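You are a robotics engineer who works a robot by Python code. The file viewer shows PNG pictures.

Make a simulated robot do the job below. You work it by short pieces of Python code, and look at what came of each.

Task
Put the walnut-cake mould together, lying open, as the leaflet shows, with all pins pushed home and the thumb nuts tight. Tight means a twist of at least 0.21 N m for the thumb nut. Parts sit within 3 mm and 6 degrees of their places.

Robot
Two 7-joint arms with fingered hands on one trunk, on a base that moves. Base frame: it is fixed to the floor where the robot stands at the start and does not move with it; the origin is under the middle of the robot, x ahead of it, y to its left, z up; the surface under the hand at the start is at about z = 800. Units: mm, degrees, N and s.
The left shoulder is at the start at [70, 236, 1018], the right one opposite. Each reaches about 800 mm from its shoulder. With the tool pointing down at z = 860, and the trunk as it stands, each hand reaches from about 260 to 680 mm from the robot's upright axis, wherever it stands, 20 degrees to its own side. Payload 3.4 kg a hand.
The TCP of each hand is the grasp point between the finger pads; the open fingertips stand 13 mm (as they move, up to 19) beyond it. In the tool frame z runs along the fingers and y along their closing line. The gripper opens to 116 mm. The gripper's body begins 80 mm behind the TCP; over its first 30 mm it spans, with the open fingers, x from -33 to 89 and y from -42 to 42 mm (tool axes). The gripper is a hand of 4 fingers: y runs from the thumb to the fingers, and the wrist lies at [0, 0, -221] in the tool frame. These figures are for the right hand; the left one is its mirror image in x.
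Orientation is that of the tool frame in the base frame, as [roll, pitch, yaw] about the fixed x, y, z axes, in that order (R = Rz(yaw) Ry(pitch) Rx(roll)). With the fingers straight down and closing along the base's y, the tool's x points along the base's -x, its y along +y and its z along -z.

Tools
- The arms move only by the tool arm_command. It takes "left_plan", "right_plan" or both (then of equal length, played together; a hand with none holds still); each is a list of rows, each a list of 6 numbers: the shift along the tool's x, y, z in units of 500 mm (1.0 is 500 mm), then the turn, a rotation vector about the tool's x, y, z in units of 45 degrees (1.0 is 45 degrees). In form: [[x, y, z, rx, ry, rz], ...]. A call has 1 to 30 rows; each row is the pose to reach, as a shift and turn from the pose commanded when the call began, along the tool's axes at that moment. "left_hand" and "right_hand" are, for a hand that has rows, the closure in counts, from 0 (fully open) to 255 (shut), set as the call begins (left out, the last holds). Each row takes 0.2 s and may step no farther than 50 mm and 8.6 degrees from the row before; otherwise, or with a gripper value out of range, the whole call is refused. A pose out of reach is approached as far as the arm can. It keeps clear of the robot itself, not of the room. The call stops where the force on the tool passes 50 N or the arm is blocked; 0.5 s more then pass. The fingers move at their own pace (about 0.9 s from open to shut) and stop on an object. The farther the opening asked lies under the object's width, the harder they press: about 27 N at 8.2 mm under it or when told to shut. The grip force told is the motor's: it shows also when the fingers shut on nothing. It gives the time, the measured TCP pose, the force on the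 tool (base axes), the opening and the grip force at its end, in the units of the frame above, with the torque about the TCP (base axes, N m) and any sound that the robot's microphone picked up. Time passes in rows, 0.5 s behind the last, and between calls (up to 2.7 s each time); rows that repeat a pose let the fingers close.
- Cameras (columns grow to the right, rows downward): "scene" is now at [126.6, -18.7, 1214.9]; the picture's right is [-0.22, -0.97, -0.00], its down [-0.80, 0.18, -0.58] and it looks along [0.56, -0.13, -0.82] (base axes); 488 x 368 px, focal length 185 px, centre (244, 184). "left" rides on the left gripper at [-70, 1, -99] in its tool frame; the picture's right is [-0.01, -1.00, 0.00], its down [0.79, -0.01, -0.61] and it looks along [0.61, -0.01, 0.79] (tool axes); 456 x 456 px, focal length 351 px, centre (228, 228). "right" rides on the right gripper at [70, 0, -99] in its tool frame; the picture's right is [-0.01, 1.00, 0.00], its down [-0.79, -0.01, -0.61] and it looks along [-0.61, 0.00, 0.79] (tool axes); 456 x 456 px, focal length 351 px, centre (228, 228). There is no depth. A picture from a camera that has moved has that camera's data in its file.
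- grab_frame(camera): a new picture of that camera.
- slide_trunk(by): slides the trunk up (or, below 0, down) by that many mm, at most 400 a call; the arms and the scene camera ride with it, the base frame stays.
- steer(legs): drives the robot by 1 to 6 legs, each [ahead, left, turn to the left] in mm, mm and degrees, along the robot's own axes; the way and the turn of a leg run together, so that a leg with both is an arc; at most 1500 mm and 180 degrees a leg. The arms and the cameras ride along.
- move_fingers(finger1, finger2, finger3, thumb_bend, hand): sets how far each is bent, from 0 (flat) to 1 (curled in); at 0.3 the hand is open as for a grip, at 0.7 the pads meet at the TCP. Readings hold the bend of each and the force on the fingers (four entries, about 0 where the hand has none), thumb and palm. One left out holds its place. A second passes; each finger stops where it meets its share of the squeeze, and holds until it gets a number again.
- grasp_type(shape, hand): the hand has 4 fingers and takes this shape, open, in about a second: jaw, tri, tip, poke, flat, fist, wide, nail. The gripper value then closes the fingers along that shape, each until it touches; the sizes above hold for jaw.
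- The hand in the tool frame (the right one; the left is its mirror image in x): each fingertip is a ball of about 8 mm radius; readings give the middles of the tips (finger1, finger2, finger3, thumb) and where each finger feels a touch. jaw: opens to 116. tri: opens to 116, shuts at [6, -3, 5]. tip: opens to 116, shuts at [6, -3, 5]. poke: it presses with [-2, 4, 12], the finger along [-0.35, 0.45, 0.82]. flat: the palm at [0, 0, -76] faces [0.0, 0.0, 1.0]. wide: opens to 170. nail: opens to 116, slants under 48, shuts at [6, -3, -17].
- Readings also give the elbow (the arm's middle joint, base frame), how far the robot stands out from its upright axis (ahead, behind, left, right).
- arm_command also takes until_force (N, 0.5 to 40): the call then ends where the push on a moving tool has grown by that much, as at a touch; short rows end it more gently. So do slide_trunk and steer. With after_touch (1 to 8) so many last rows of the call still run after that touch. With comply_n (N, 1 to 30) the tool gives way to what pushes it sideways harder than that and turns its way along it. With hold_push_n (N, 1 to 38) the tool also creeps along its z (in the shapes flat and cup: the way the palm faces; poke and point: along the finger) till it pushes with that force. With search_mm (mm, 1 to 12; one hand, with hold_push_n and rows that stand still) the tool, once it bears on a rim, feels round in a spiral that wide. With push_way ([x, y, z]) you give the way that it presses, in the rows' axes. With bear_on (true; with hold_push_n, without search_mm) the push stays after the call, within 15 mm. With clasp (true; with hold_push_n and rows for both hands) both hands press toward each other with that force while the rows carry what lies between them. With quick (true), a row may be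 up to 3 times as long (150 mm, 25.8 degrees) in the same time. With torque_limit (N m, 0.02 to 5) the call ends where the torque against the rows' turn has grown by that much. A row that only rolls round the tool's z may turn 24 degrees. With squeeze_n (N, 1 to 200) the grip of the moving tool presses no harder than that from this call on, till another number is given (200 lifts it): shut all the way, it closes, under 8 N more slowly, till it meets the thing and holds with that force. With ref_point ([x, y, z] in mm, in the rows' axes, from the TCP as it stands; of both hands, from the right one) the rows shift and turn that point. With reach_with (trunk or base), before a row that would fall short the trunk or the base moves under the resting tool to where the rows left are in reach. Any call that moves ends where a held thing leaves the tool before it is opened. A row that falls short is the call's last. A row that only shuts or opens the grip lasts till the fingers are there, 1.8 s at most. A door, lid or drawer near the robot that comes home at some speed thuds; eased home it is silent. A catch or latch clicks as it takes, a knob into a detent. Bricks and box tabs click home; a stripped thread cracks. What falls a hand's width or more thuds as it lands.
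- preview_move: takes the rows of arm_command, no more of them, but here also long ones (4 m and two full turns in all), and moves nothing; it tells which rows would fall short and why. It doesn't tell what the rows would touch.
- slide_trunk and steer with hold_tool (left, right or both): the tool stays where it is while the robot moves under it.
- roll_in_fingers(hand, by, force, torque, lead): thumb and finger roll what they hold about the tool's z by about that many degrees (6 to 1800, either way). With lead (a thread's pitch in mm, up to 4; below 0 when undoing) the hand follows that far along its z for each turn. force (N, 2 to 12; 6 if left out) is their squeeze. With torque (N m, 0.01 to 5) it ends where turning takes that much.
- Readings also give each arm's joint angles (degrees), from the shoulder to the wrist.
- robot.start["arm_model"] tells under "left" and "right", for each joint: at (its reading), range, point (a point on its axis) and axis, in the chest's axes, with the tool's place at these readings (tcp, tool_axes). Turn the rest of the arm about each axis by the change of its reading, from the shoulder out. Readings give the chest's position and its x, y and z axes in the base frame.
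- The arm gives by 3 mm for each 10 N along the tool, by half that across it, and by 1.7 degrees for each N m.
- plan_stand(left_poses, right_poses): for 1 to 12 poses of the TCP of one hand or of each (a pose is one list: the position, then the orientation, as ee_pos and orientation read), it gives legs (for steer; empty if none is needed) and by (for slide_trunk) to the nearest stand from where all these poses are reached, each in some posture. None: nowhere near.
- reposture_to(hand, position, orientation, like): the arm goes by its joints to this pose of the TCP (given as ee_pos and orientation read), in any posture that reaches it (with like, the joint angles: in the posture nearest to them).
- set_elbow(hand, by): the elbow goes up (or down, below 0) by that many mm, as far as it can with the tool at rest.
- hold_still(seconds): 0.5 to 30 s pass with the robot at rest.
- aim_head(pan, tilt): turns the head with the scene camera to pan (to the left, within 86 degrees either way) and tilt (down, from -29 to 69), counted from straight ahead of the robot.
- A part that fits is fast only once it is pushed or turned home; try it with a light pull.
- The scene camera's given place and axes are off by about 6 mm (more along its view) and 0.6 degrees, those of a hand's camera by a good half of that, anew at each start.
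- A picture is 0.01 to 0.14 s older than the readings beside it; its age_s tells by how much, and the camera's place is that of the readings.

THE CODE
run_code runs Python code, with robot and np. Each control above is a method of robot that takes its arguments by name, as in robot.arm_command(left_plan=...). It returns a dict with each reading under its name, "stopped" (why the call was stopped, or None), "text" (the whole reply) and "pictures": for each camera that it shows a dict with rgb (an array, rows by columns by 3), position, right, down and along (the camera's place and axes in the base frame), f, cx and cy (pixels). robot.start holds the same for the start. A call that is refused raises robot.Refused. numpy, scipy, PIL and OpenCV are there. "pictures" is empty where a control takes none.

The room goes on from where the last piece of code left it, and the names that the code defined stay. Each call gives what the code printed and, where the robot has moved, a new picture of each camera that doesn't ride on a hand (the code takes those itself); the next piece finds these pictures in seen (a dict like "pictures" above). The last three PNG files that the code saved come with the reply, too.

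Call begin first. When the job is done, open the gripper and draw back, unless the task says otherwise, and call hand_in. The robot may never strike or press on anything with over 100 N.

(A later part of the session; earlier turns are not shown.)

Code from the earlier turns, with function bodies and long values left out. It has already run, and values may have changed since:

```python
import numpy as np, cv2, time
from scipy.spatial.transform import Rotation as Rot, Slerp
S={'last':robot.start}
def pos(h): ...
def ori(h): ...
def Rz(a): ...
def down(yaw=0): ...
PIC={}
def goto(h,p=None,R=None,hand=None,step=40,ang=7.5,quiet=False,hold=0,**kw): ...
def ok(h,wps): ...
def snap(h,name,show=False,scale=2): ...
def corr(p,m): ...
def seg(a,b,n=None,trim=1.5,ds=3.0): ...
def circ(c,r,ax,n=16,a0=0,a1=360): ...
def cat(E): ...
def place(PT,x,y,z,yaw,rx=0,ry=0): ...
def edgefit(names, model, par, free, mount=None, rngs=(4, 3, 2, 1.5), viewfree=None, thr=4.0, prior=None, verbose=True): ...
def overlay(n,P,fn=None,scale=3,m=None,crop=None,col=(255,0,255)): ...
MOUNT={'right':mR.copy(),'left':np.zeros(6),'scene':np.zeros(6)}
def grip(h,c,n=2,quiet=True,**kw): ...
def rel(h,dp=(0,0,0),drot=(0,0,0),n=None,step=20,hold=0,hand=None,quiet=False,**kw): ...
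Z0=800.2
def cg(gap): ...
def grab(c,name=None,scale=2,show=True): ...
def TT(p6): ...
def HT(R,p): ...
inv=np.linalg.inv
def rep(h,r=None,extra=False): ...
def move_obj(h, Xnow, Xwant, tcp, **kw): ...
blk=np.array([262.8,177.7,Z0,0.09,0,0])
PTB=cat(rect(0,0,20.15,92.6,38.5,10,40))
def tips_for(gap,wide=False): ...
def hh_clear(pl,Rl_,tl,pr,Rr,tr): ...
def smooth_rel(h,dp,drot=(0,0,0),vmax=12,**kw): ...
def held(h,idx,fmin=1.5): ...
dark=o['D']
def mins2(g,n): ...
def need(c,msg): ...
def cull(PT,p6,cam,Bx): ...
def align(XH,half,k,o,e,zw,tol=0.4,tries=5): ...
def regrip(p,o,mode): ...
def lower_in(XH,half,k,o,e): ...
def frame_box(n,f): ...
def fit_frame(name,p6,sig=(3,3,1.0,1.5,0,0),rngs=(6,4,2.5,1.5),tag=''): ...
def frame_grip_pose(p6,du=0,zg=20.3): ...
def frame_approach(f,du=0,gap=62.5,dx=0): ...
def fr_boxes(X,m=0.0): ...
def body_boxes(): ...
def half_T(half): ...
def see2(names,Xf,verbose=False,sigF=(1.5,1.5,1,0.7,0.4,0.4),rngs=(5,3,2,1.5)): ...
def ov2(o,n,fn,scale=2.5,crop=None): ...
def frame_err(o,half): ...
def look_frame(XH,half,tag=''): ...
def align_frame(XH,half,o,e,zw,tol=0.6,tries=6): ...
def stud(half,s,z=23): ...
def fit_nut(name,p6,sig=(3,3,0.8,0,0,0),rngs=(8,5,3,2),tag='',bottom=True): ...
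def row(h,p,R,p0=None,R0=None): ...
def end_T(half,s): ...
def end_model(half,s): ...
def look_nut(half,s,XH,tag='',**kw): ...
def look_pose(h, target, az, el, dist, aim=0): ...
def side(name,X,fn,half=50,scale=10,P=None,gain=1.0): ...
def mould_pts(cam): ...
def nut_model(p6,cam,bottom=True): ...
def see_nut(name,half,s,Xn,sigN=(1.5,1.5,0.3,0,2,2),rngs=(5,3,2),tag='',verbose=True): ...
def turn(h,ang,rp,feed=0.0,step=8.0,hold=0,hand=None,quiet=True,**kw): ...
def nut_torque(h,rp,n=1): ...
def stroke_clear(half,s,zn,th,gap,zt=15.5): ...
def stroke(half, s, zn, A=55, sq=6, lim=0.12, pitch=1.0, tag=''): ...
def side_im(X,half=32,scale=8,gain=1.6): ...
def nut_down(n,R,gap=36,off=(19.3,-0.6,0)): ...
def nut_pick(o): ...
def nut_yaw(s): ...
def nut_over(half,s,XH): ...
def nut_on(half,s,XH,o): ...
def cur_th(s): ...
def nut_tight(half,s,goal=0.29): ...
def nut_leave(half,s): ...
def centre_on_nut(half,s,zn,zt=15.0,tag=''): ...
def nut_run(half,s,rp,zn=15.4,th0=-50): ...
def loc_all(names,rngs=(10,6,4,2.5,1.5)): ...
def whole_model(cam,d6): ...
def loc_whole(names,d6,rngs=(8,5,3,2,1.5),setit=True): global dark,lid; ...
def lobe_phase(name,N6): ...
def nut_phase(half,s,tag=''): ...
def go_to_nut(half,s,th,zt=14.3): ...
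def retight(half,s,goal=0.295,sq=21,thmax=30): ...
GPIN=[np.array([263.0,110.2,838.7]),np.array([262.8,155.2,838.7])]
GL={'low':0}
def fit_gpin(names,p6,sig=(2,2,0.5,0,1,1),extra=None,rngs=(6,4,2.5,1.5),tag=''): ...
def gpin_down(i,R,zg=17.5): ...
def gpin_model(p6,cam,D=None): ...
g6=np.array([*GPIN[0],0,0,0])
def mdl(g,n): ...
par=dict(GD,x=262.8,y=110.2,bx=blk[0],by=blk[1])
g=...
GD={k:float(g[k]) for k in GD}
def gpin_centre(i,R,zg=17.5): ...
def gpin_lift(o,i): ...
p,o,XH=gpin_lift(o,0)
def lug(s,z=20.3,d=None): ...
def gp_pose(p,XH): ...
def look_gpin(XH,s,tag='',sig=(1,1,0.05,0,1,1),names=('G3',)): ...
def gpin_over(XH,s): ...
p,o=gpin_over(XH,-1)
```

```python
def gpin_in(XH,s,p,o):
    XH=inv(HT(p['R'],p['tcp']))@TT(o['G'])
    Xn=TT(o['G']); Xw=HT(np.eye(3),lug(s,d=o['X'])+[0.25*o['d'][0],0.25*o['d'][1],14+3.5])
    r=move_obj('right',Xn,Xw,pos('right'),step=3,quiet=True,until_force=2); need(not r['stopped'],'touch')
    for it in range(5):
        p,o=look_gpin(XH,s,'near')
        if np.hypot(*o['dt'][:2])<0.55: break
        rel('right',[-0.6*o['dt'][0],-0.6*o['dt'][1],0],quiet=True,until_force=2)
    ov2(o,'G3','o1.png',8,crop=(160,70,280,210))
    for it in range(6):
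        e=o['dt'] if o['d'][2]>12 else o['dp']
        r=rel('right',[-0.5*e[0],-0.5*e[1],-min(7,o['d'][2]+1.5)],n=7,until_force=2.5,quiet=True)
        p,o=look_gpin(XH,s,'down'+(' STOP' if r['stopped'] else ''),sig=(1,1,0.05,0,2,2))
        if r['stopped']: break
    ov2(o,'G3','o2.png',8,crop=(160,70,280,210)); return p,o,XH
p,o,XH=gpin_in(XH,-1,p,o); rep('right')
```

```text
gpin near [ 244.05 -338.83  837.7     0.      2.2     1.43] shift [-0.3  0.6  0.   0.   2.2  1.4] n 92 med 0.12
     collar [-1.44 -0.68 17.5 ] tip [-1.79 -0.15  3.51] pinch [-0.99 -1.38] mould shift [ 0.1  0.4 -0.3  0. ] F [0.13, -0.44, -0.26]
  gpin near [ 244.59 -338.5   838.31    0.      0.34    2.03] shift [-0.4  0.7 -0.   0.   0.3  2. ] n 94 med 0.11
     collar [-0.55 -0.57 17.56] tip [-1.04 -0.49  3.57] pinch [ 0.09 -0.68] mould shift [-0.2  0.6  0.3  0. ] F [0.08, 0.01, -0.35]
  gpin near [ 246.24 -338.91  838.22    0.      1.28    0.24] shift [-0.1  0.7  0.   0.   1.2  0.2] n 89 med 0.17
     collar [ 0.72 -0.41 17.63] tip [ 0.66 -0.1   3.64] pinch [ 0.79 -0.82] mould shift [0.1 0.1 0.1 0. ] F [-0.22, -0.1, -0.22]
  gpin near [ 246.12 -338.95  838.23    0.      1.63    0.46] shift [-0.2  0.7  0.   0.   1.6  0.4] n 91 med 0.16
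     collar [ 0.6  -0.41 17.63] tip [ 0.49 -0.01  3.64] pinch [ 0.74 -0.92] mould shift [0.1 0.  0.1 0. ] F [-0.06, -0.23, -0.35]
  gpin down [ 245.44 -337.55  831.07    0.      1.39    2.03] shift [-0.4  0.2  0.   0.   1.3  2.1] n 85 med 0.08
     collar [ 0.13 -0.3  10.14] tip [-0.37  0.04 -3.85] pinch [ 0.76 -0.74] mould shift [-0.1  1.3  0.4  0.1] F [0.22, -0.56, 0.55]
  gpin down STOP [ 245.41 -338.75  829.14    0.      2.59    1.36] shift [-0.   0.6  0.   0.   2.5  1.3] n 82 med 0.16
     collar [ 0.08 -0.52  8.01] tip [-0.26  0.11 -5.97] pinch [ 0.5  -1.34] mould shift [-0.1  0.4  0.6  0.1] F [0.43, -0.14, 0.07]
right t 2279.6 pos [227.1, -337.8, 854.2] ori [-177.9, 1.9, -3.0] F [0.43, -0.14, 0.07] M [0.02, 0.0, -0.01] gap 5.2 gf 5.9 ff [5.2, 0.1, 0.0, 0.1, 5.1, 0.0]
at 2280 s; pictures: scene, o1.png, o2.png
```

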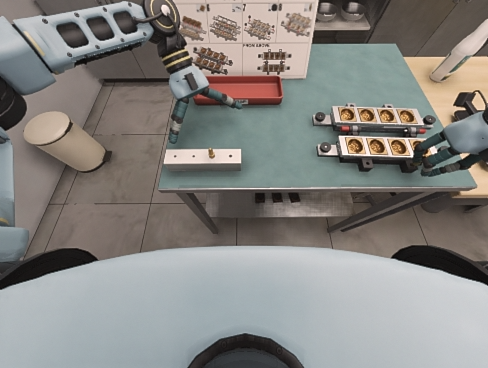

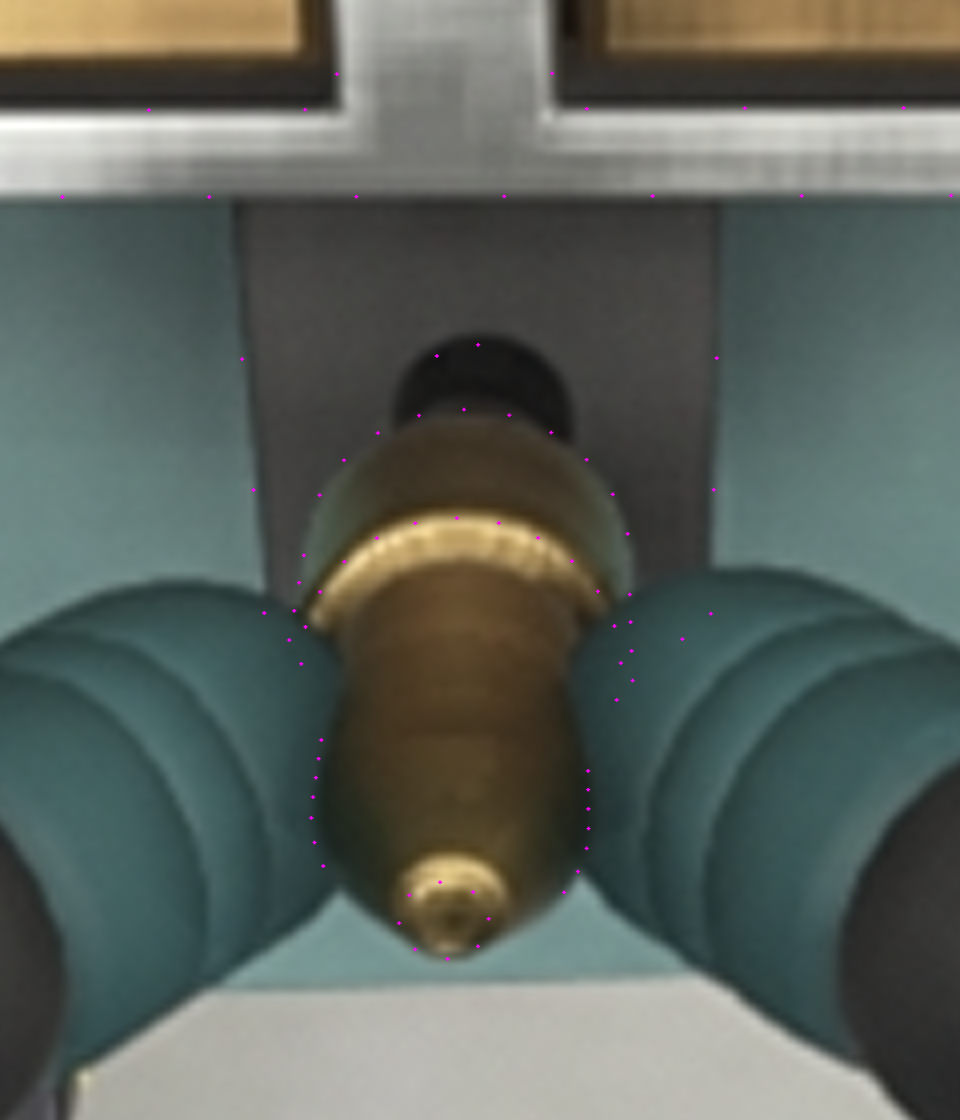

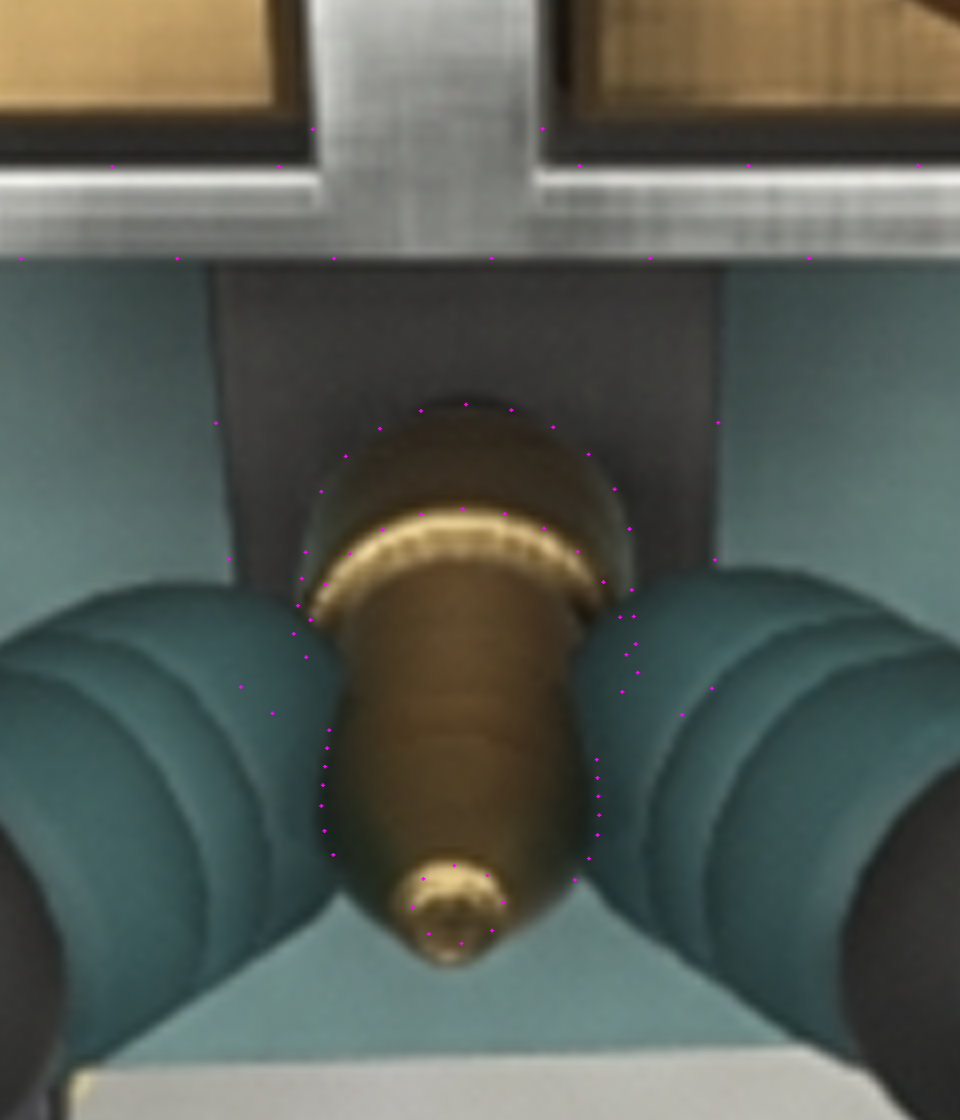

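```python
rel('right',[-0.3,0.8,0],quiet=True)
for k in range(10):
    r=rel('right',[0,0,-1.3],n=2,hold=2,quiet=True); L=S['last']
    print(k,'z',L['right_ee_pos'][2],'F',L['right_mean force'],'gap',L['right_finger_gap'],'ff',[L['right_finger forces'][i] for i in (0,4)],L.get('right_touch'))
    if L['right_mean force'][2]>4.0 or np.hypot(*L['right_mean force'][:2])>3: break
p,o=look_gpin(XH,-1,'pushed',sig=(1,1,1.0,0,1,1)); ov2(o,'G3','o2.png',8,crop=(160,70,280,210))
```

```text
0 z 852.2 F [0.18, -0.52, 3.15] gap 5.3 ff [5.9, 5.3] [[18.9, 6.2, 4.2], None, None, [19.0, -4.7, 3.9]]
1 z 850.4 F [0.03, -0.88, 2.27] gap 5.3 ff [5.9, 5.2] [[19.1, 5.8, 3.5], None, None, [19.4, -5.2, 4.0]]
2 z 848.7 F [0.32, -0.14, 2.68] gap 5.3 ff [5.7, 5.4] [[19.2, 5.9, 3.9], None, None, [18.9, -5.2, 3.9]]
3 z 848.5 F [0.06, -0.99, 3.86] gap 5.3 ff [6.1, 5.4] [[19.0, 5.8, 5.3], None, None, [18.8, -5.2, 3.8]]
4 z 848.0 F [0.02, -0.25, 5.47] gap 5.8 ff [7.0, 5.8] [[18.6, 5.8, 4.4], None, None, [19.2, -4.2, 3.7]]
  gpin pushed [ 245.42 -337.93  825.98    0.      0.24    1.13] shift [ 0.6 -0.1  2.   0.   0.3  1.3] n 83 med 0.14
     collar [-0.08  0.02  5.68] tip [-0.36  0.08 -8.32] pinch [ 0.27 -0.06] mould shift [ 0.   0.7 -0.2  0.1] F [0.09, -0.63, 5.41]
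at 2286 s; pictures: scene, o2.png
```

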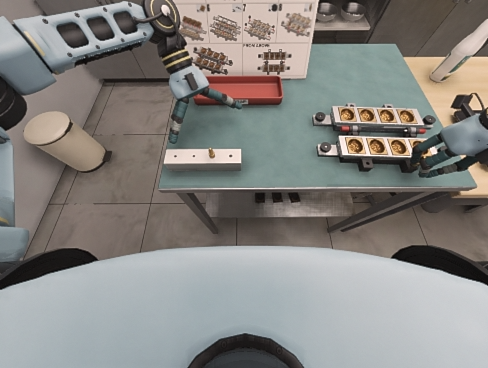

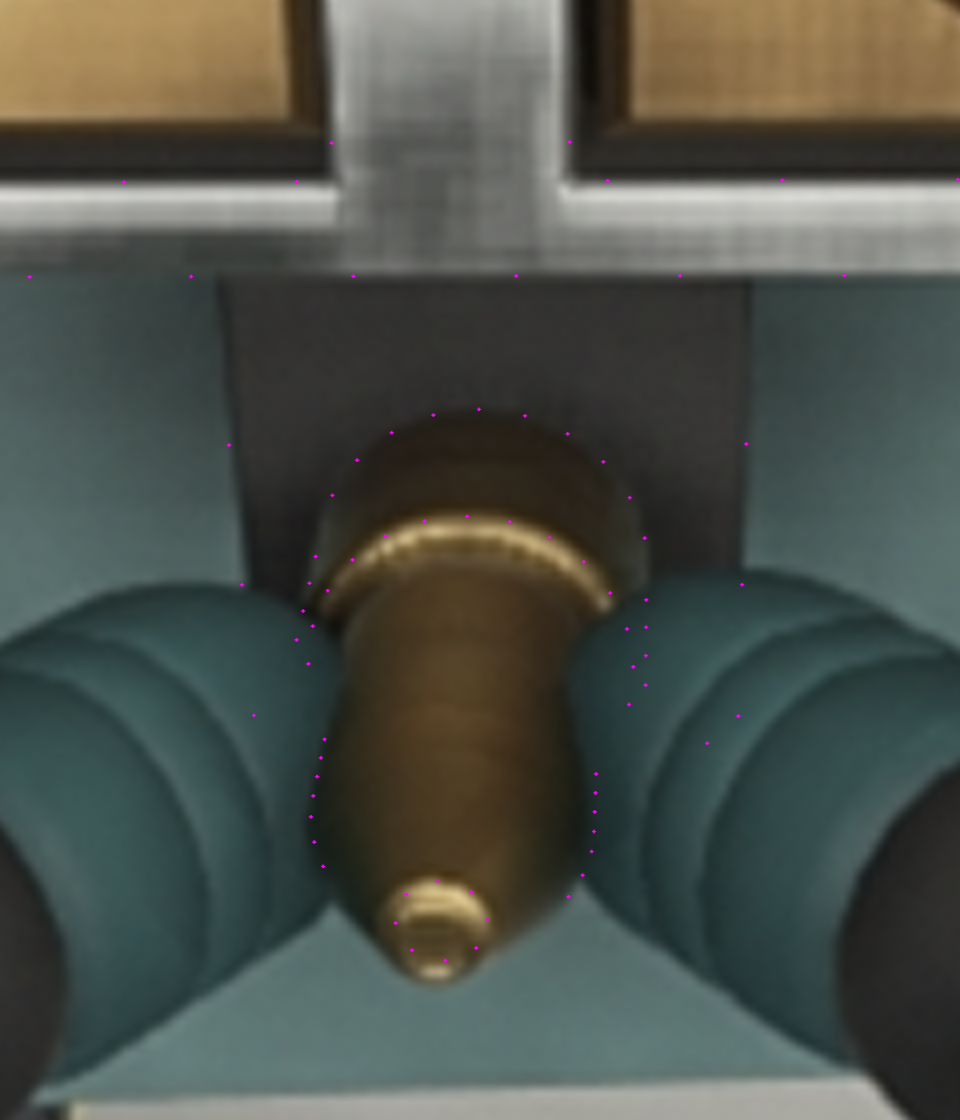

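```python
def push_steps(n,fmax,dz=1.3):
    for k in range(n):
        r=rel('right',[0,0,-dz],n=2,hold=2,quiet=True); L=S['last']; p=grab('right','G3',show=False)
        print(k,'z %.1f'%p['tcp'][2],'F',L['right_mean force'],'gap',L['right_finger_gap'],'ff',[L['right_finger forces'][i] for i in (0,4)],L.get('right_touch'))
        if L['right_mean force'][2]>fmax or np.hypot(*L['right_mean force'][:2])>4: break
grip('right',255,3,squeeze_n=12,quiet=False)
push_steps(10,12)
p,o=look_gpin(XH,-1,'pushed',sig=(1,1,1.5,0,0.5,0.5)); ov2(o,'G3','o2.png',8,crop=(160,70,280,210))
```

```text
right t 2286.7 pos [226.9, -336.3, 847.7] ori [-178.1, 1.7, -2.9] F [0.13, -0.47, 4.65] M [-0.04, -0.09, 0.0] gap 5.6 gf 12.0 ff [12.1, 0.0, 0.1, 0.1, 11.4, 0.0] 
0 z 846.7 F [-0.17, -1.06, 6.4] gap 5.6 ff [12.7, 11.5] [[19.8, 5.8, 4.6], None, None, [19.3, -5.0, 3.1]]
1 z 846.1 F [-0.72, -0.97, 8.48] gap 5.6 ff [13.7, 11.8] [[20.1, 6.2, 4.1], None, None, [19.4, -4.8, 3.8]]
2 z 845.8 F [-0.49, -0.12, 8.47] gap 5.6 ff [13.2, 12.4] [[19.7, 5.6, 4.0], None, None, [18.6, -5.3, 3.7]]
3 z 844.9 F [-0.27, -0.78, 10.91] gap 5.7 ff [14.2, 12.8] [[19.5, 5.2, 4.0], None, None, [19.0, -5.0, 4.2]]
4 z 841.9 F [-0.25, -1.4, 7.17] gap 5.7 ff [13.7, 11.9] [[19.3, 5.6, 4.1], None, None, [19.6, -5.1, 4.0]]
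5 z 841.4 F [-0.68, -1.97, 9.59] gap 5.7 ff [14.5, 11.9] [[20.7, 5.9, 4.5], None, None, [19.2, -5.1, 4.1]]
6 z 839.6 F [-0.9, -1.61, 12.28] gap 6.0 ff [15.2, 12.6] [[19.8, 6.0, 4.3], None, None, [18.8, -4.6, 3.5]]
  gpin pushed [ 245.35 -337.78  818.11    0.      0.57    1.17] shift [ 0.1 -0.2  2.   0.   0.7  1.7] n 78 med 0.19
     collar [-0.36  0.06 -0.85] tip [ -0.65   0.2  -14.85] pinch [ 0.   -0.12] mould shift [ 0.3  0.7 -1.5  0. ] F [-0.4, -1.88, 12.76]
at 2294 s; pictures: scene, o2.png
```

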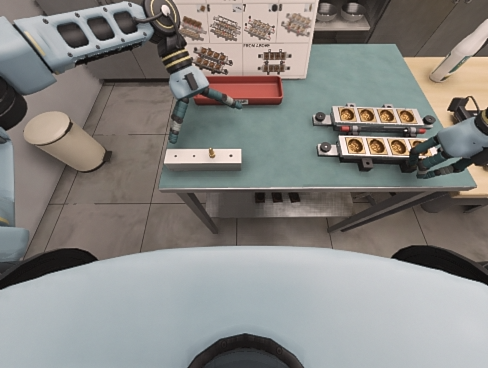

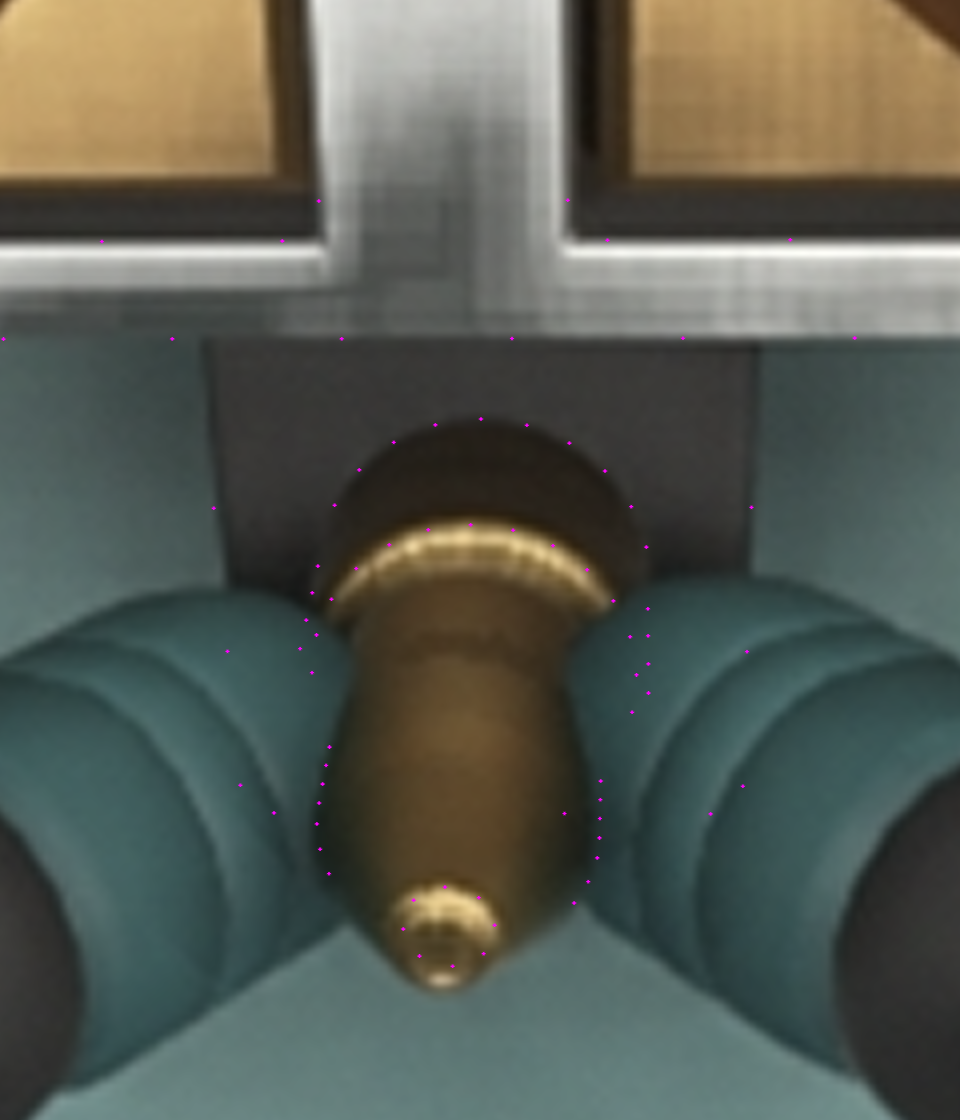

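```python
rel('right',[-0.2,-0.4,0],quiet=True); grip('right',255,2,squeeze_n=16)
push_steps(4,17,dz=1.0)
for k in range(9):
    r=rel('right',[0,0,1.2],n=2,hold=2,quiet=True); L=S['last']; p=grab('right','G3',show=False); print('up z %.1f'%p['tcp'][2],L['right_mean force'])
    if L['right_mean force'][2]<-1.5: break
p,o=look_gpin(XH,-1,'pulled',sig=(1,1,2,0,0.3,0.3))
grip('right',cg(24),4); rep('right')
p=snap('right','G3'); g6=np.array([*lug(-1),0,0,0])
def gpin_seat(name,s):
    g6=np.array([*lug(s),0,0,0]); Bg=[(g6[:3]+[0,0,5],Rz(a),(8.3,3.6,5.6)) for a in (0,45,90,135)]
    o=fit_gpin([name],g6,sig=(2,2,0,0,0,0),extra=(lambda cam:cull(whole_model(cam,dark),dark,cam,Bg),dark,(1.5,1.5,0,0.4,0,0)),rngs=(5,3,2,1.5),tag='seat'); print('   vs hole (height assumed seated)',o['G'][:3]-lug(s,d=o['X'])); return o
o=gpin_seat('G3',-1); ov2(o,'G3','o2.png',8,crop=(160,70,280,210))
```

```text
0 z 839.9 F [-0.71, -0.46, 14.08] gap 6.0 ff [18.6, 17.7] [[18.8, 6.3, 3.9], None, None, [19.0, -5.5, 4.1]]
1 z 840.3 F [-0.49, -3.14, 16.86] gap 6.1 ff [21.3, 17.6] [[18.7, 6.7, 4.7], None, None, [19.6, -5.0, 3.7]]
2 z 840.1 F [-2.37, -3.61, 19.06] gap 6.8 ff [23.0, 18.0] [[19.3, 6.9, 3.9], None, None, [18.8, -4.2, 3.5]]
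up z 840.3 [-1.42, -1.99, 15.36]
up z 841.0 [-2.44, -0.52, 13.09]
up z 841.2 [-1.38, 0.47, 10.18]
up z 841.3 [-0.6, 0.48, 5.67]
up z 841.4 [0.3, -0.4, 4.27]
up z 841.0 [0.05, 1.01, 2.93]
up z 842.2 [-1.92, -0.07, 0.67]
up z 842.6 [-1.1, 1.25, -0.17]
up z 843.2 [-0.6, 0.73, -2.71]
  gpin pulled [ 244.78 -338.71  819.25    0.     -0.07    1.05] shift [ 0.7 -0.1 -0.2  0.  -0.1  0.9] n 81 med 0.15
     collar [-0.62 -0.04 -1.46] tip [ -0.88  -0.05 -15.46] pinch [-0.29 -0.01] mould shift [-0.  -0.1  0.2  0. ] F [-1.34, 0.71, -3.18]
right t 2308.8 pos [225.3, -336.1, 844.1] ori [-177.9, 1.8, -2.9] F [-0.48, 0.47, -0.79] M [0.01, -0.02, -0.01] gap 22.8 gf 0.1 ff [0.1, 0.0, 0.0, 0.0, 0.0, 0.1] 
  gpin seat [ 245.34 -337.99  820.5     0.      0.      0.  ] shift [-0.   0.5  0.   0.   0.   0. ] n 111 med 0.21
   vs hole (height assumed seated) [ 0.12 -0.23  0.  ]
at 2309 s; pictures: scene, o2.png
```

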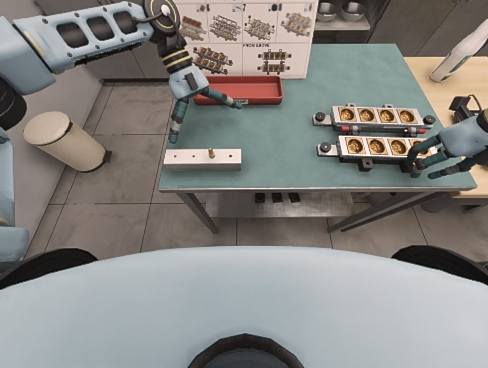

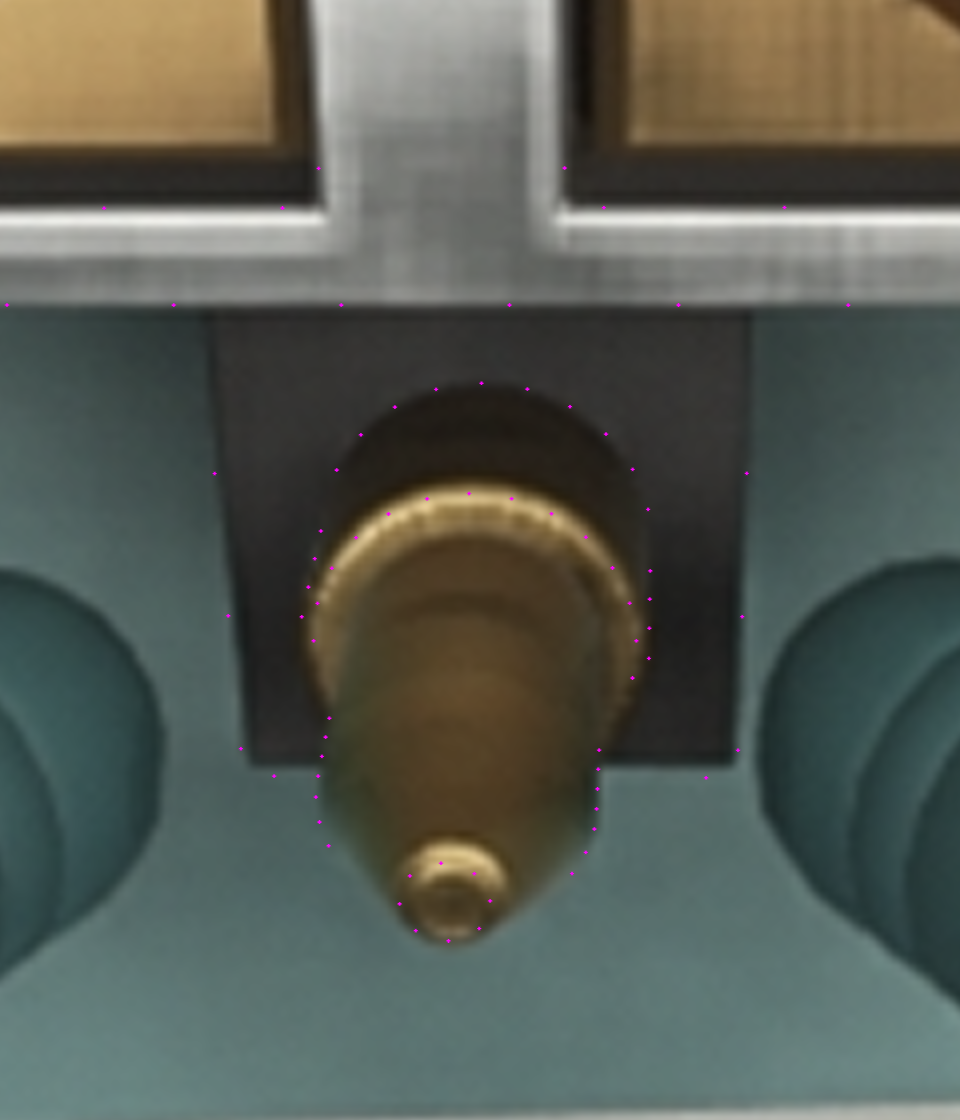

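```python
rel('right',[0,0,55],step=8,quiet=True,until_force=3)
R=down(270); tp=GPIN[1]+[0,0,17.5]-R@[19,0,4.6]
print(hh_clear(pos('left'),ori('left'),tips_for(0,True),tp,R,tips_for(26)))
goto('right',[250,-250,915],down(180),quiet=True,hand=cg(26)); goto('right',[270,-60,925],down(225),quiet=True); goto('right',tp+[0,-30,65],R,quiet=True)
r=goto('right',tp+[0,0,36],R,step=10,quiet=True,until_force=3); need(not r['stopped'],'touch')
p,o=gpin_centre(1,R); p,o,XH=gpin_lift(o,1)
```

```text
46.41083674692864
  gpin at [262.91 155.45 838.7    0.     0.     0.  ] shift [0.1 0.3 0.  0.  0.  0. ] n 53 med 0.19
   e [ -1.11   4.28 -34.98]
  gpin at [263.15 155.48 838.7    0.     0.     0.  ] shift [0.4 0.3 0.  0.  0.  0. ] n 53 med 0.32
   e [-0.37  0.29 -3.4 ]
  gpin at [263.63 155.14 838.7    0.     0.     0.  ] shift [ 0.8 -0.1  0.   0.   0.   0. ] n 54 med 0.28
   e [ 0.63  0.21 -0.21]
  gpin at [263.75 155.82 838.7    0.     0.     0.  ] shift [0.9 0.6 0.  0.  0.  0. ] n 54 med 0.29
   e [-0.38 -0.8  -0.56]
  gpin at [263.79 155.77 838.7    0.     0.     0.  ] shift [1.  0.6 0.  0.  0.  0. ] n 53 med 0.27
   e [-0.34 -0.45 -0.06]
right t 2329.3 pos [262.9, 137.5, 861.4] ori [179.5, 0.2, 89.6] F [0.03, 0.11, 0.52] M [0.02, -0.02, 0.01] gap 3.9 gf 5.8 ff [6.2, 0.1, 0.0, 0.0, 6.5, 0.0] 
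[[19.1, 12.4, 4.3], [-19.4, 6.7, 5.4], [-19.4, -4.0, 4.2], [18.0, -11.0, 4.2]] [[19.1, 5.4, 5.9], None, None, [19.2, -6.1, 5.9]]
right t 2330.9 pos [263.6, 136.0, 868.1] ori [179.5, 0.4, 89.5] F [-0.2, -0.6, -0.3] M [-0.02, 0.01, 0.03] gap 3.9 gf 6.2 ff [6.3, 0.0, 0.1, 0.0, 6.3, 0.1] 
right t 2332.2 pos [264.9, 135.9, 874.5] ori [179.3, 0.3, 89.6] F [0.1, -0.2, -0.7] M [0.02, -0.01, 0.01] gap 3.9 gf 5.8 ff [6.4, 0.0, 0.1, 0.0, 6.5, 0.0] 
right t 2333.6 pos [263.7, 134.6, 881.5] ori [179.5, 0.4, 89.7] F [-0.3, -0.7, -0.3] M [-0.03, -0.01, 0.0] gap 3.9 gf 5.7 ff [6.3, 0.1, 0.0, 0.0, 6.3, 0.0] 
  gpin lifted [263.37 153.58 860.03   0.     0.14   0.45] shift [-0.4 -2.2  0.3  0.   0.1  0.4] n 63 med 0.14
[18.88 -0.68 20.91] [-0.01  0.02 -1.  ]
at 2334 s; pictures: scene, o1.png, o2.png
```

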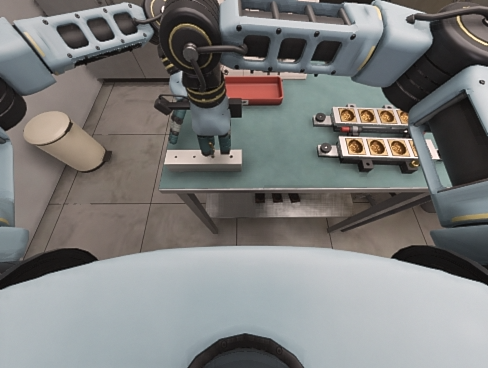

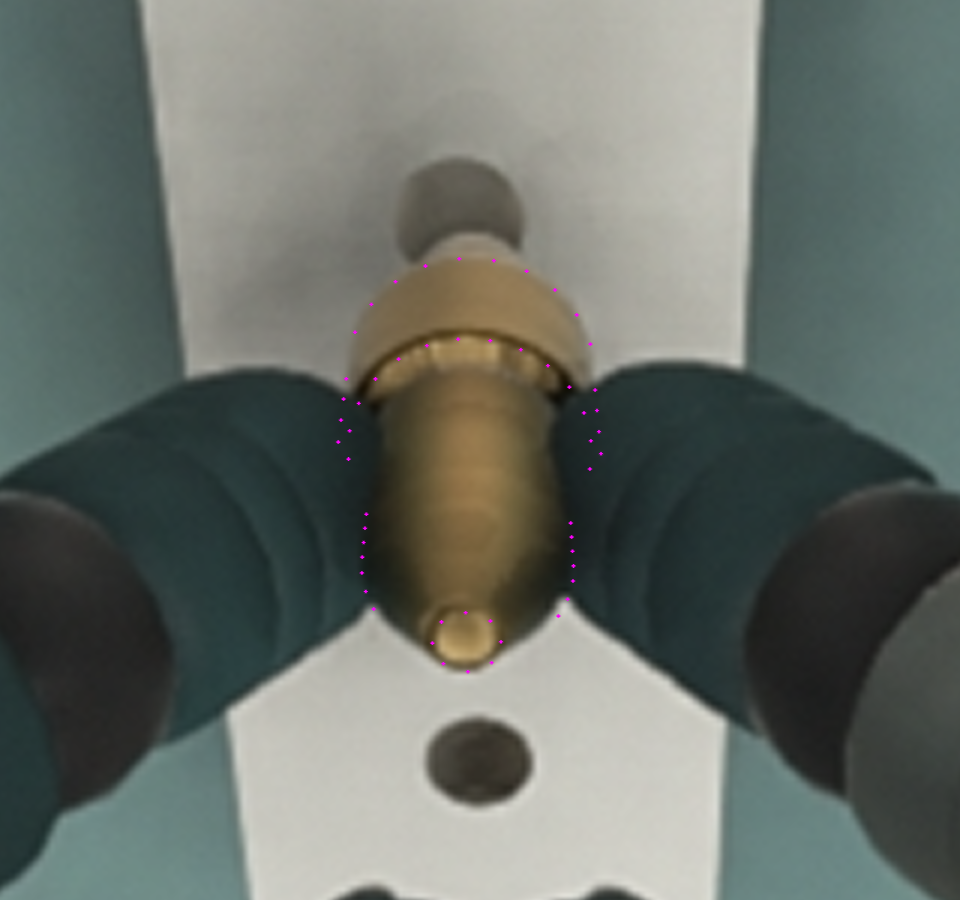

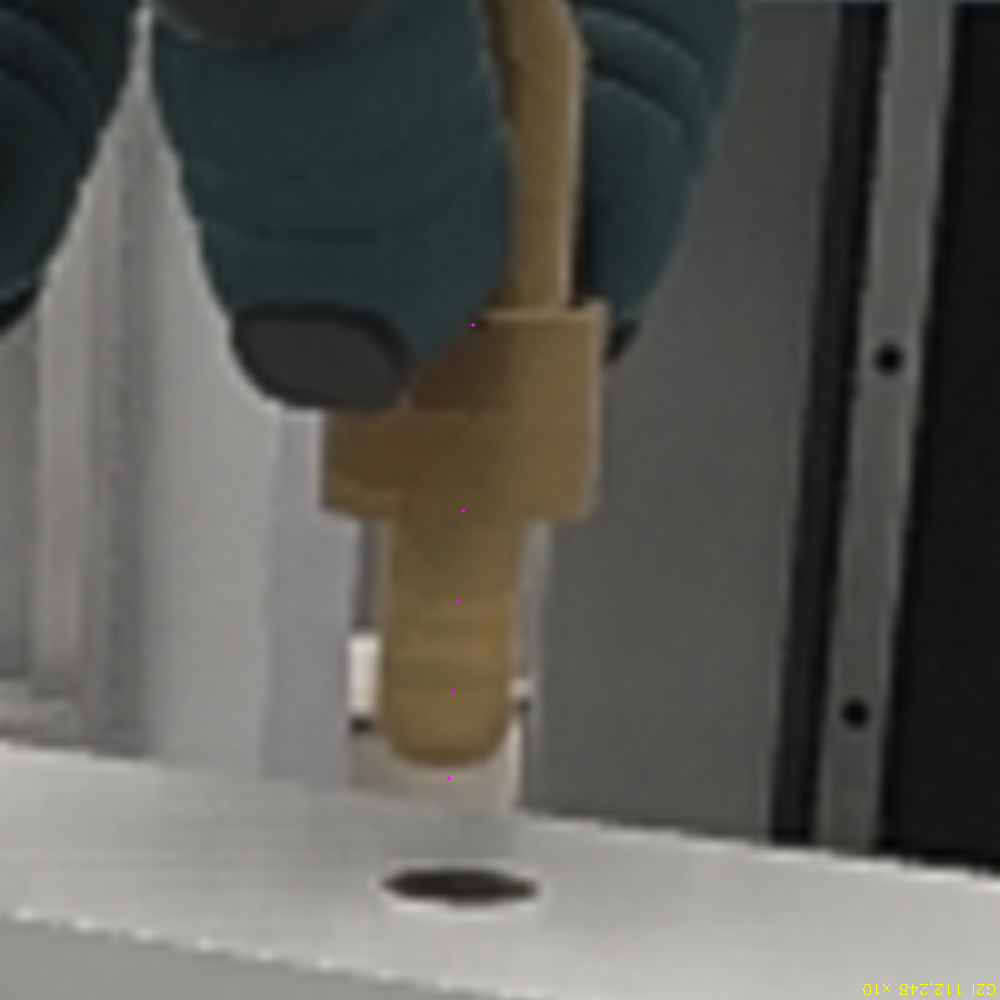

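```python
p,o=gpin_over(XH,1)
tl=o['G'][4:].copy(); print('tilt',tl)
r=rel('right',[-0.75*o['dt'][0],-0.75*o['dt'][1],3.5-o['dt'][2]],step=3,quiet=True,until_force=2); need(not r['stopped'],'touch')
for it in range(5):
    p,o=look_gpin(XH,1,'near',sig=(1,1,0.05,0,0.5,0.5))
    if np.hypot(*o['dt'][:2])<0.55: break
    rel('right',[-0.6*o['dt'][0],-0.6*o['dt'][1],0],quiet=True,until_force=2)
ov2(o,'G3','o1.png',8,crop=(160,70,280,210))
for it in range(6):
    e=o['dt'] if o['d'][2]>12 else o['dp']
    r=rel('right',[-0.5*e[0],-0.5*e[1],-min(7,o['d'][2]+1.5)],n=7,until_force=2.5,quiet=True)
    p,o=look_gpin(XH,1,'down'+(' STOP' if r['stopped'] else ''),sig=(1,1,0.05,0,1,1))
    if r['stopped']: break
ov2(o,'G3','o2.png',8,crop=(160,70,280,210)); rep('right')
```

```text
every row is in reach
  gpin high [ 253.17 -230.32  847.48    0.      0.97   -2.01] shift [ 1.4 -0.6 -0.   0.  -0.3 -1.5] n 99 med 0.18
     collar [ 2.45 -0.33 26.52] tip [ 2.94 -0.1  12.53] pinch [ 1.82 -0.64] mould shift [ 0.4  0.6  0.5 -0. ] F [0.05, 0.37, -0.42]
tilt [ 0.97 -2.01]
  gpin near [ 251.32 -231.07  838.47    0.      0.99   -1.47] shift [ 1.2 -0.6  0.   0.  -0.2 -1. ] n 94 med 0.15
     collar [ 1.09 -0.33 17.86] tip [ 1.45 -0.09  3.86] pinch [ 0.63 -0.64] mould shift [-0.1 -0.1  0.1  0. ] F [0.22, 0.31, -0.89]
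  gpin near [ 250.71 -230.29  839.81    0.      1.     -1.53] shift [ 1.2 -0.6  0.   0.  -0.2 -1.1] n 96 med 0.17
     collar [ 0.03 -0.02 18.09] tip [0.41 0.23 4.1 ] pinch [-0.45 -0.33] mould shift [ 0.3  0.4  1.2 -0. ] F [-0.09, 0.3, -0.5]
  gpin down [ 249.28 -230.05  832.2     0.      1.85   -1.68] shift [ 1.6 -0.5 -0.   0.   0.7 -1.2] n 91 med 0.12
     collar [-0.37 -0.47 11.85] tip [ 0.04 -0.01 -2.14] pinch [-0.9  -1.05] mould shift [-0.7  1.  -0.1 -0. ] F [-0.06, 0.29, 0.96]
  gpin down STOP [ 249.51 -231.44  830.53    0.      0.08   -3.33] shift [ 1.5 -0.4 -0.   0.  -1.2 -2.8] n 90 med 0.25
     collar [-0.87 -0.53 10.53] tip [-0.05 -0.51 -3.45] pinch [-1.91 -0.55] mould shift [ 0.  -0.3 -0.5 -0. ] F [0.34, -0.06, 0.71]
right t 2356.8 pos [229.6, -230.4, 851.0] ori [-179.7, 0.0, -2.5] F [0.34, -0.06, 0.71] M [0.03, 0.0, 0.02] gap 3.1 gf 2.2 ff [3.8, 0.0, 0.1, 0.0, 4.5, 0.0]
at 2357 s; pictures: scene, o1.png, o2.png
```

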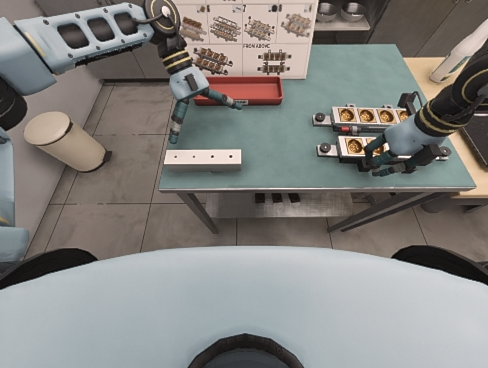

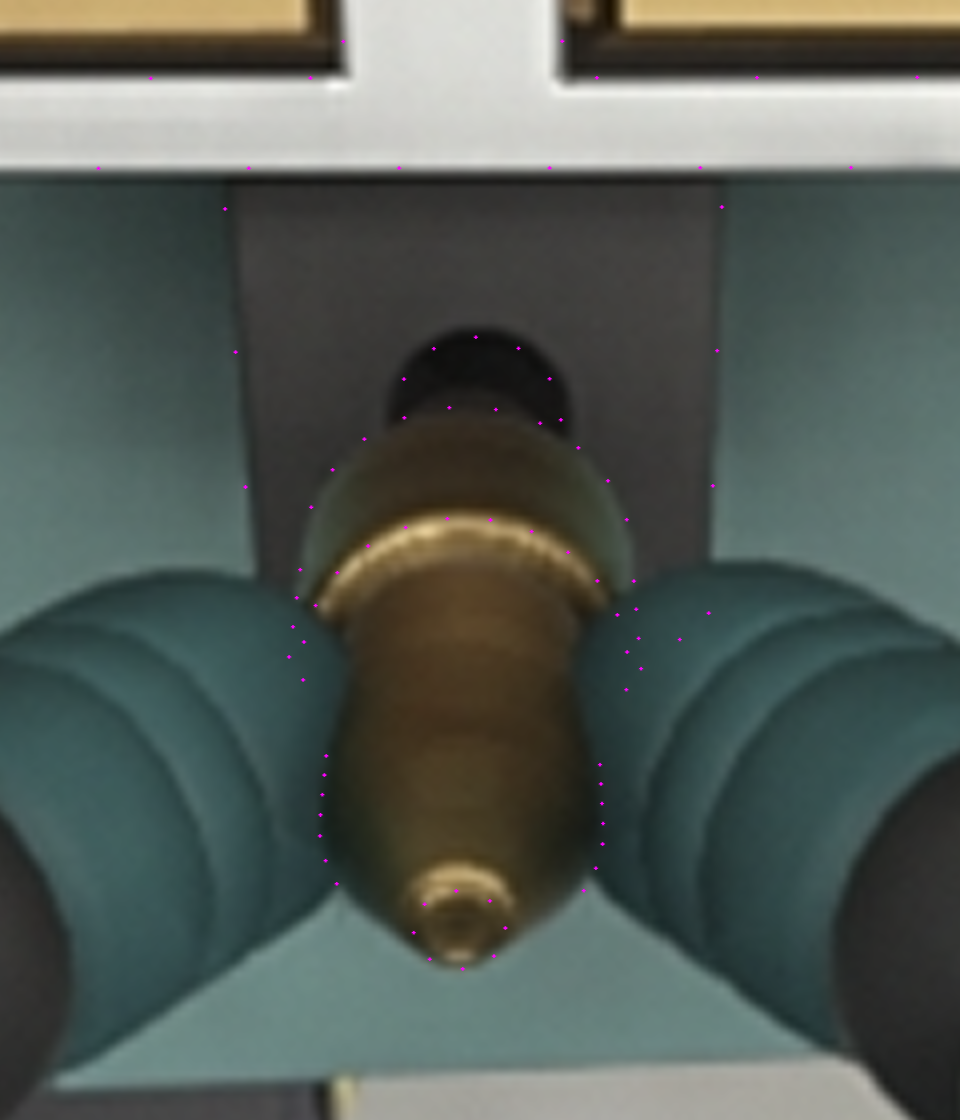

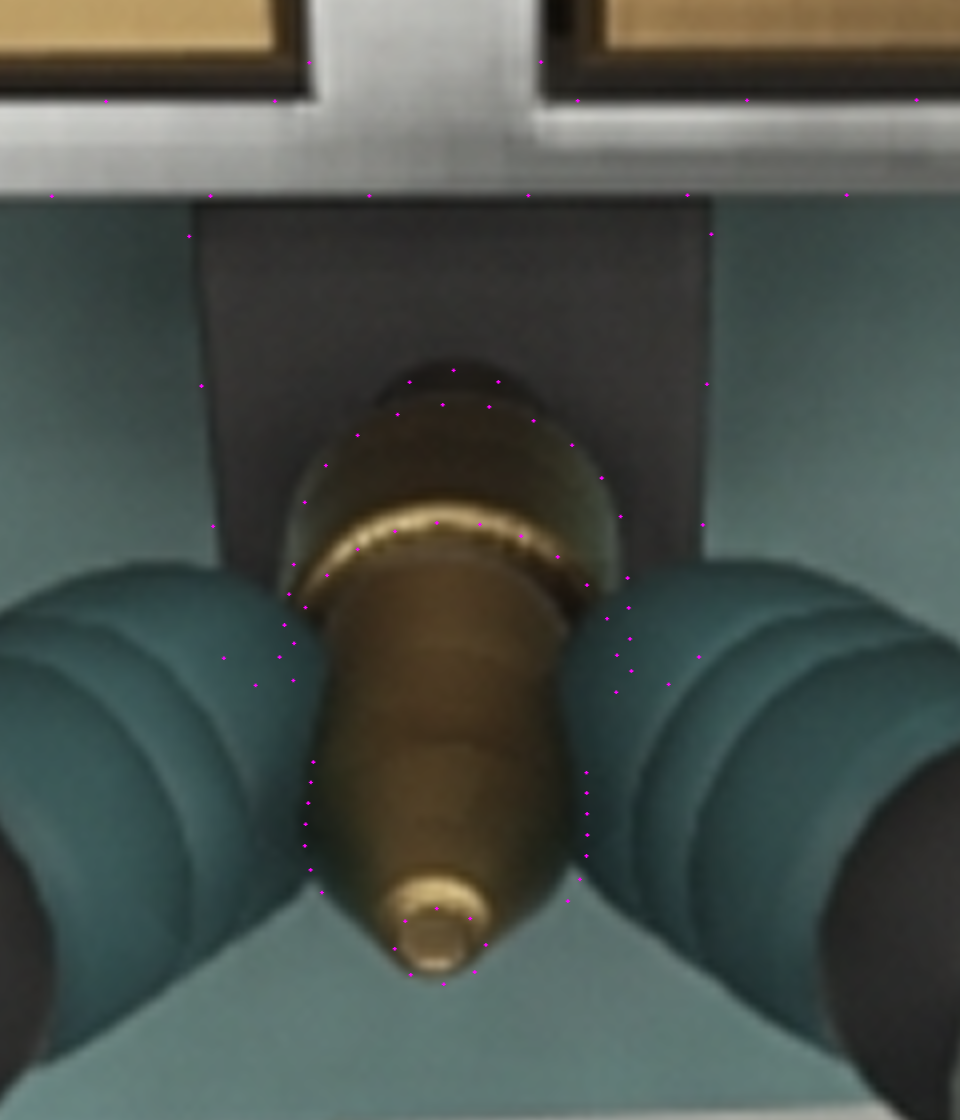

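```python
rel('right',[1.4,0.4,0],n=2,quiet=True)
p,o=look_gpin(XH,1,'righted',sig=(1,1,0.05,0,1,1))
rel('right',[-0.5*o['dp'][0],-0.5*o['dp'][1],0],quiet=True)
push_steps(6,3.5)
p,o=look_gpin(XH,1,'in',sig=(1,1,0.05,0,1,1))
grip('right',255,3,squeeze_n=12,quiet=False)
push_steps(14,13)
p,o=look_gpin(XH,1,'pushed',sig=(1,1,1.5,0,0.5,0.5)); ov2(o,'G3','o2.png',8,crop=(160,70,280,210))
```

```text
gpin righted [ 250.93 -230.3   830.31    0.     -0.54   -2.54] shift [ 1.7 -0.6 -0.   0.  -1.7 -2. ] n 87 med 0.16
     collar [ 0.93  0.07 10.08] tip [ 1.55 -0.07 -3.9 ] pinch [0.13 0.23] mould shift [-0.3  0.3 -0.3  0. ] F [-0.25, -0.17, 1.8]
0 z 852.0 F [0.04, 0.79, 1.44] gap 3.7 ff [5.2, 6.4] [[19.7, 5.8, 6.2], None, None, [18.3, -6.1, 6.2]]
1 z 848.7 F [-0.18, -0.17, 2.91] gap 4.3 ff [6.7, 7.4] [[20.1, 5.9, 5.5], None, None, [19.7, -5.7, 6.1]]
2 z 848.8 F [-0.07, -0.27, 2.94] gap 4.3 ff [7.9, 6.9] [[19.6, 6.4, 4.9], None, None, [19.9, -6.1, 5.5]]
3 z 847.8 F [-0.67, -0.9, 5.13] gap 4.3 ff [8.9, 6.9] [[18.5, 6.8, 7.7], None, None, [20.1, -5.8, 6.4]]
  gpin in [ 251.12 -231.18  826.97    0.      0.61   -1.03] shift [ 0.9 -0.8  0.   0.  -0.5 -0.2] n 84 med 0.17
     collar [ 0.36 -0.18  6.19] tip [ 0.61 -0.03 -7.81] pinch [ 0.04 -0.37] mould shift [ 0.4 -0.4  0.3  0. ] F [-0.28, -0.82, 5.22]
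right t 2363.6 pos [230.8, -230.6, 847.4] ori [-179.7, -0.3, -2.6] F [-0.28, -1.12, 4.64] M [0.0, -0.04, -0.01] gap 4.9 gf 12.2 ff [12.6, 0.1, 0.0, 0.0, 12.5, 0.0] 
0 z 847.1 F [-0.38, -0.93, 5.82] gap 4.9 ff [14.1, 12.8] [[18.3, 5.8, 6.0], None, None, [19.1, -6.5, 4.8]]
1 z 846.4 F [-0.53, -0.38, 7.72] gap 4.9 ff [14.3, 13.7] [[20.0, 6.7, 6.3], None, None, [18.7, -5.5, 4.9]]
2 z 846.0 F [-1.07, -0.76, 9.83] gap 5.0 ff [16.0, 14.2] [[19.6, 6.5, 6.8], None, None, [19.3, -5.6, 5.1]]
3 z 842.9 F [-0.55, -1.58, 8.3] gap 5.0 ff [15.5, 13.5] [[18.7, 6.1, 5.8], None, None, [18.5, -6.4, 4.9]]
4 z 841.4 F [-0.61, -0.77, 7.64] gap 5.0 ff [15.0, 14.2] [[19.5, 5.6, 5.8], None, None, [19.2, -6.7, 5.3]]
5 z 841.5 F [-0.65, -1.47, 8.89] gap 5.0 ff [16.1, 13.8] [[19.3, 5.9, 5.9], None, None, [19.2, -5.9, 4.5]]
6 z 840.9 F [-0.63, -0.25, 11.64] gap 5.0 ff [16.5, 15.5] [[19.0, 6.6, 6.2], None, None, [19.6, -6.2, 5.8]]
7 z 841.1 F [-1.08, -0.95, 14.44] gap 4.7 ff [17.7, 16.9] [[18.7, 6.3, 6.2], None, None, [18.9, -6.3, 6.5]]
  gpin pushed [ 251.85 -230.18  823.86    0.      0.36    0.47] shift [ 1.7 -0.5  3.4  0.  -0.7  1.6] n 79 med 0.13
     collar [ 1.12 -0.16  3.14] tip [  1.01  -0.07 -10.86] pinch [ 1.27 -0.27] mould shift [0.4 0.6 0.2 0. ] F [-0.68, -0.19, 14.7]
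at 2372 s; pictures: scene, o2.png
```

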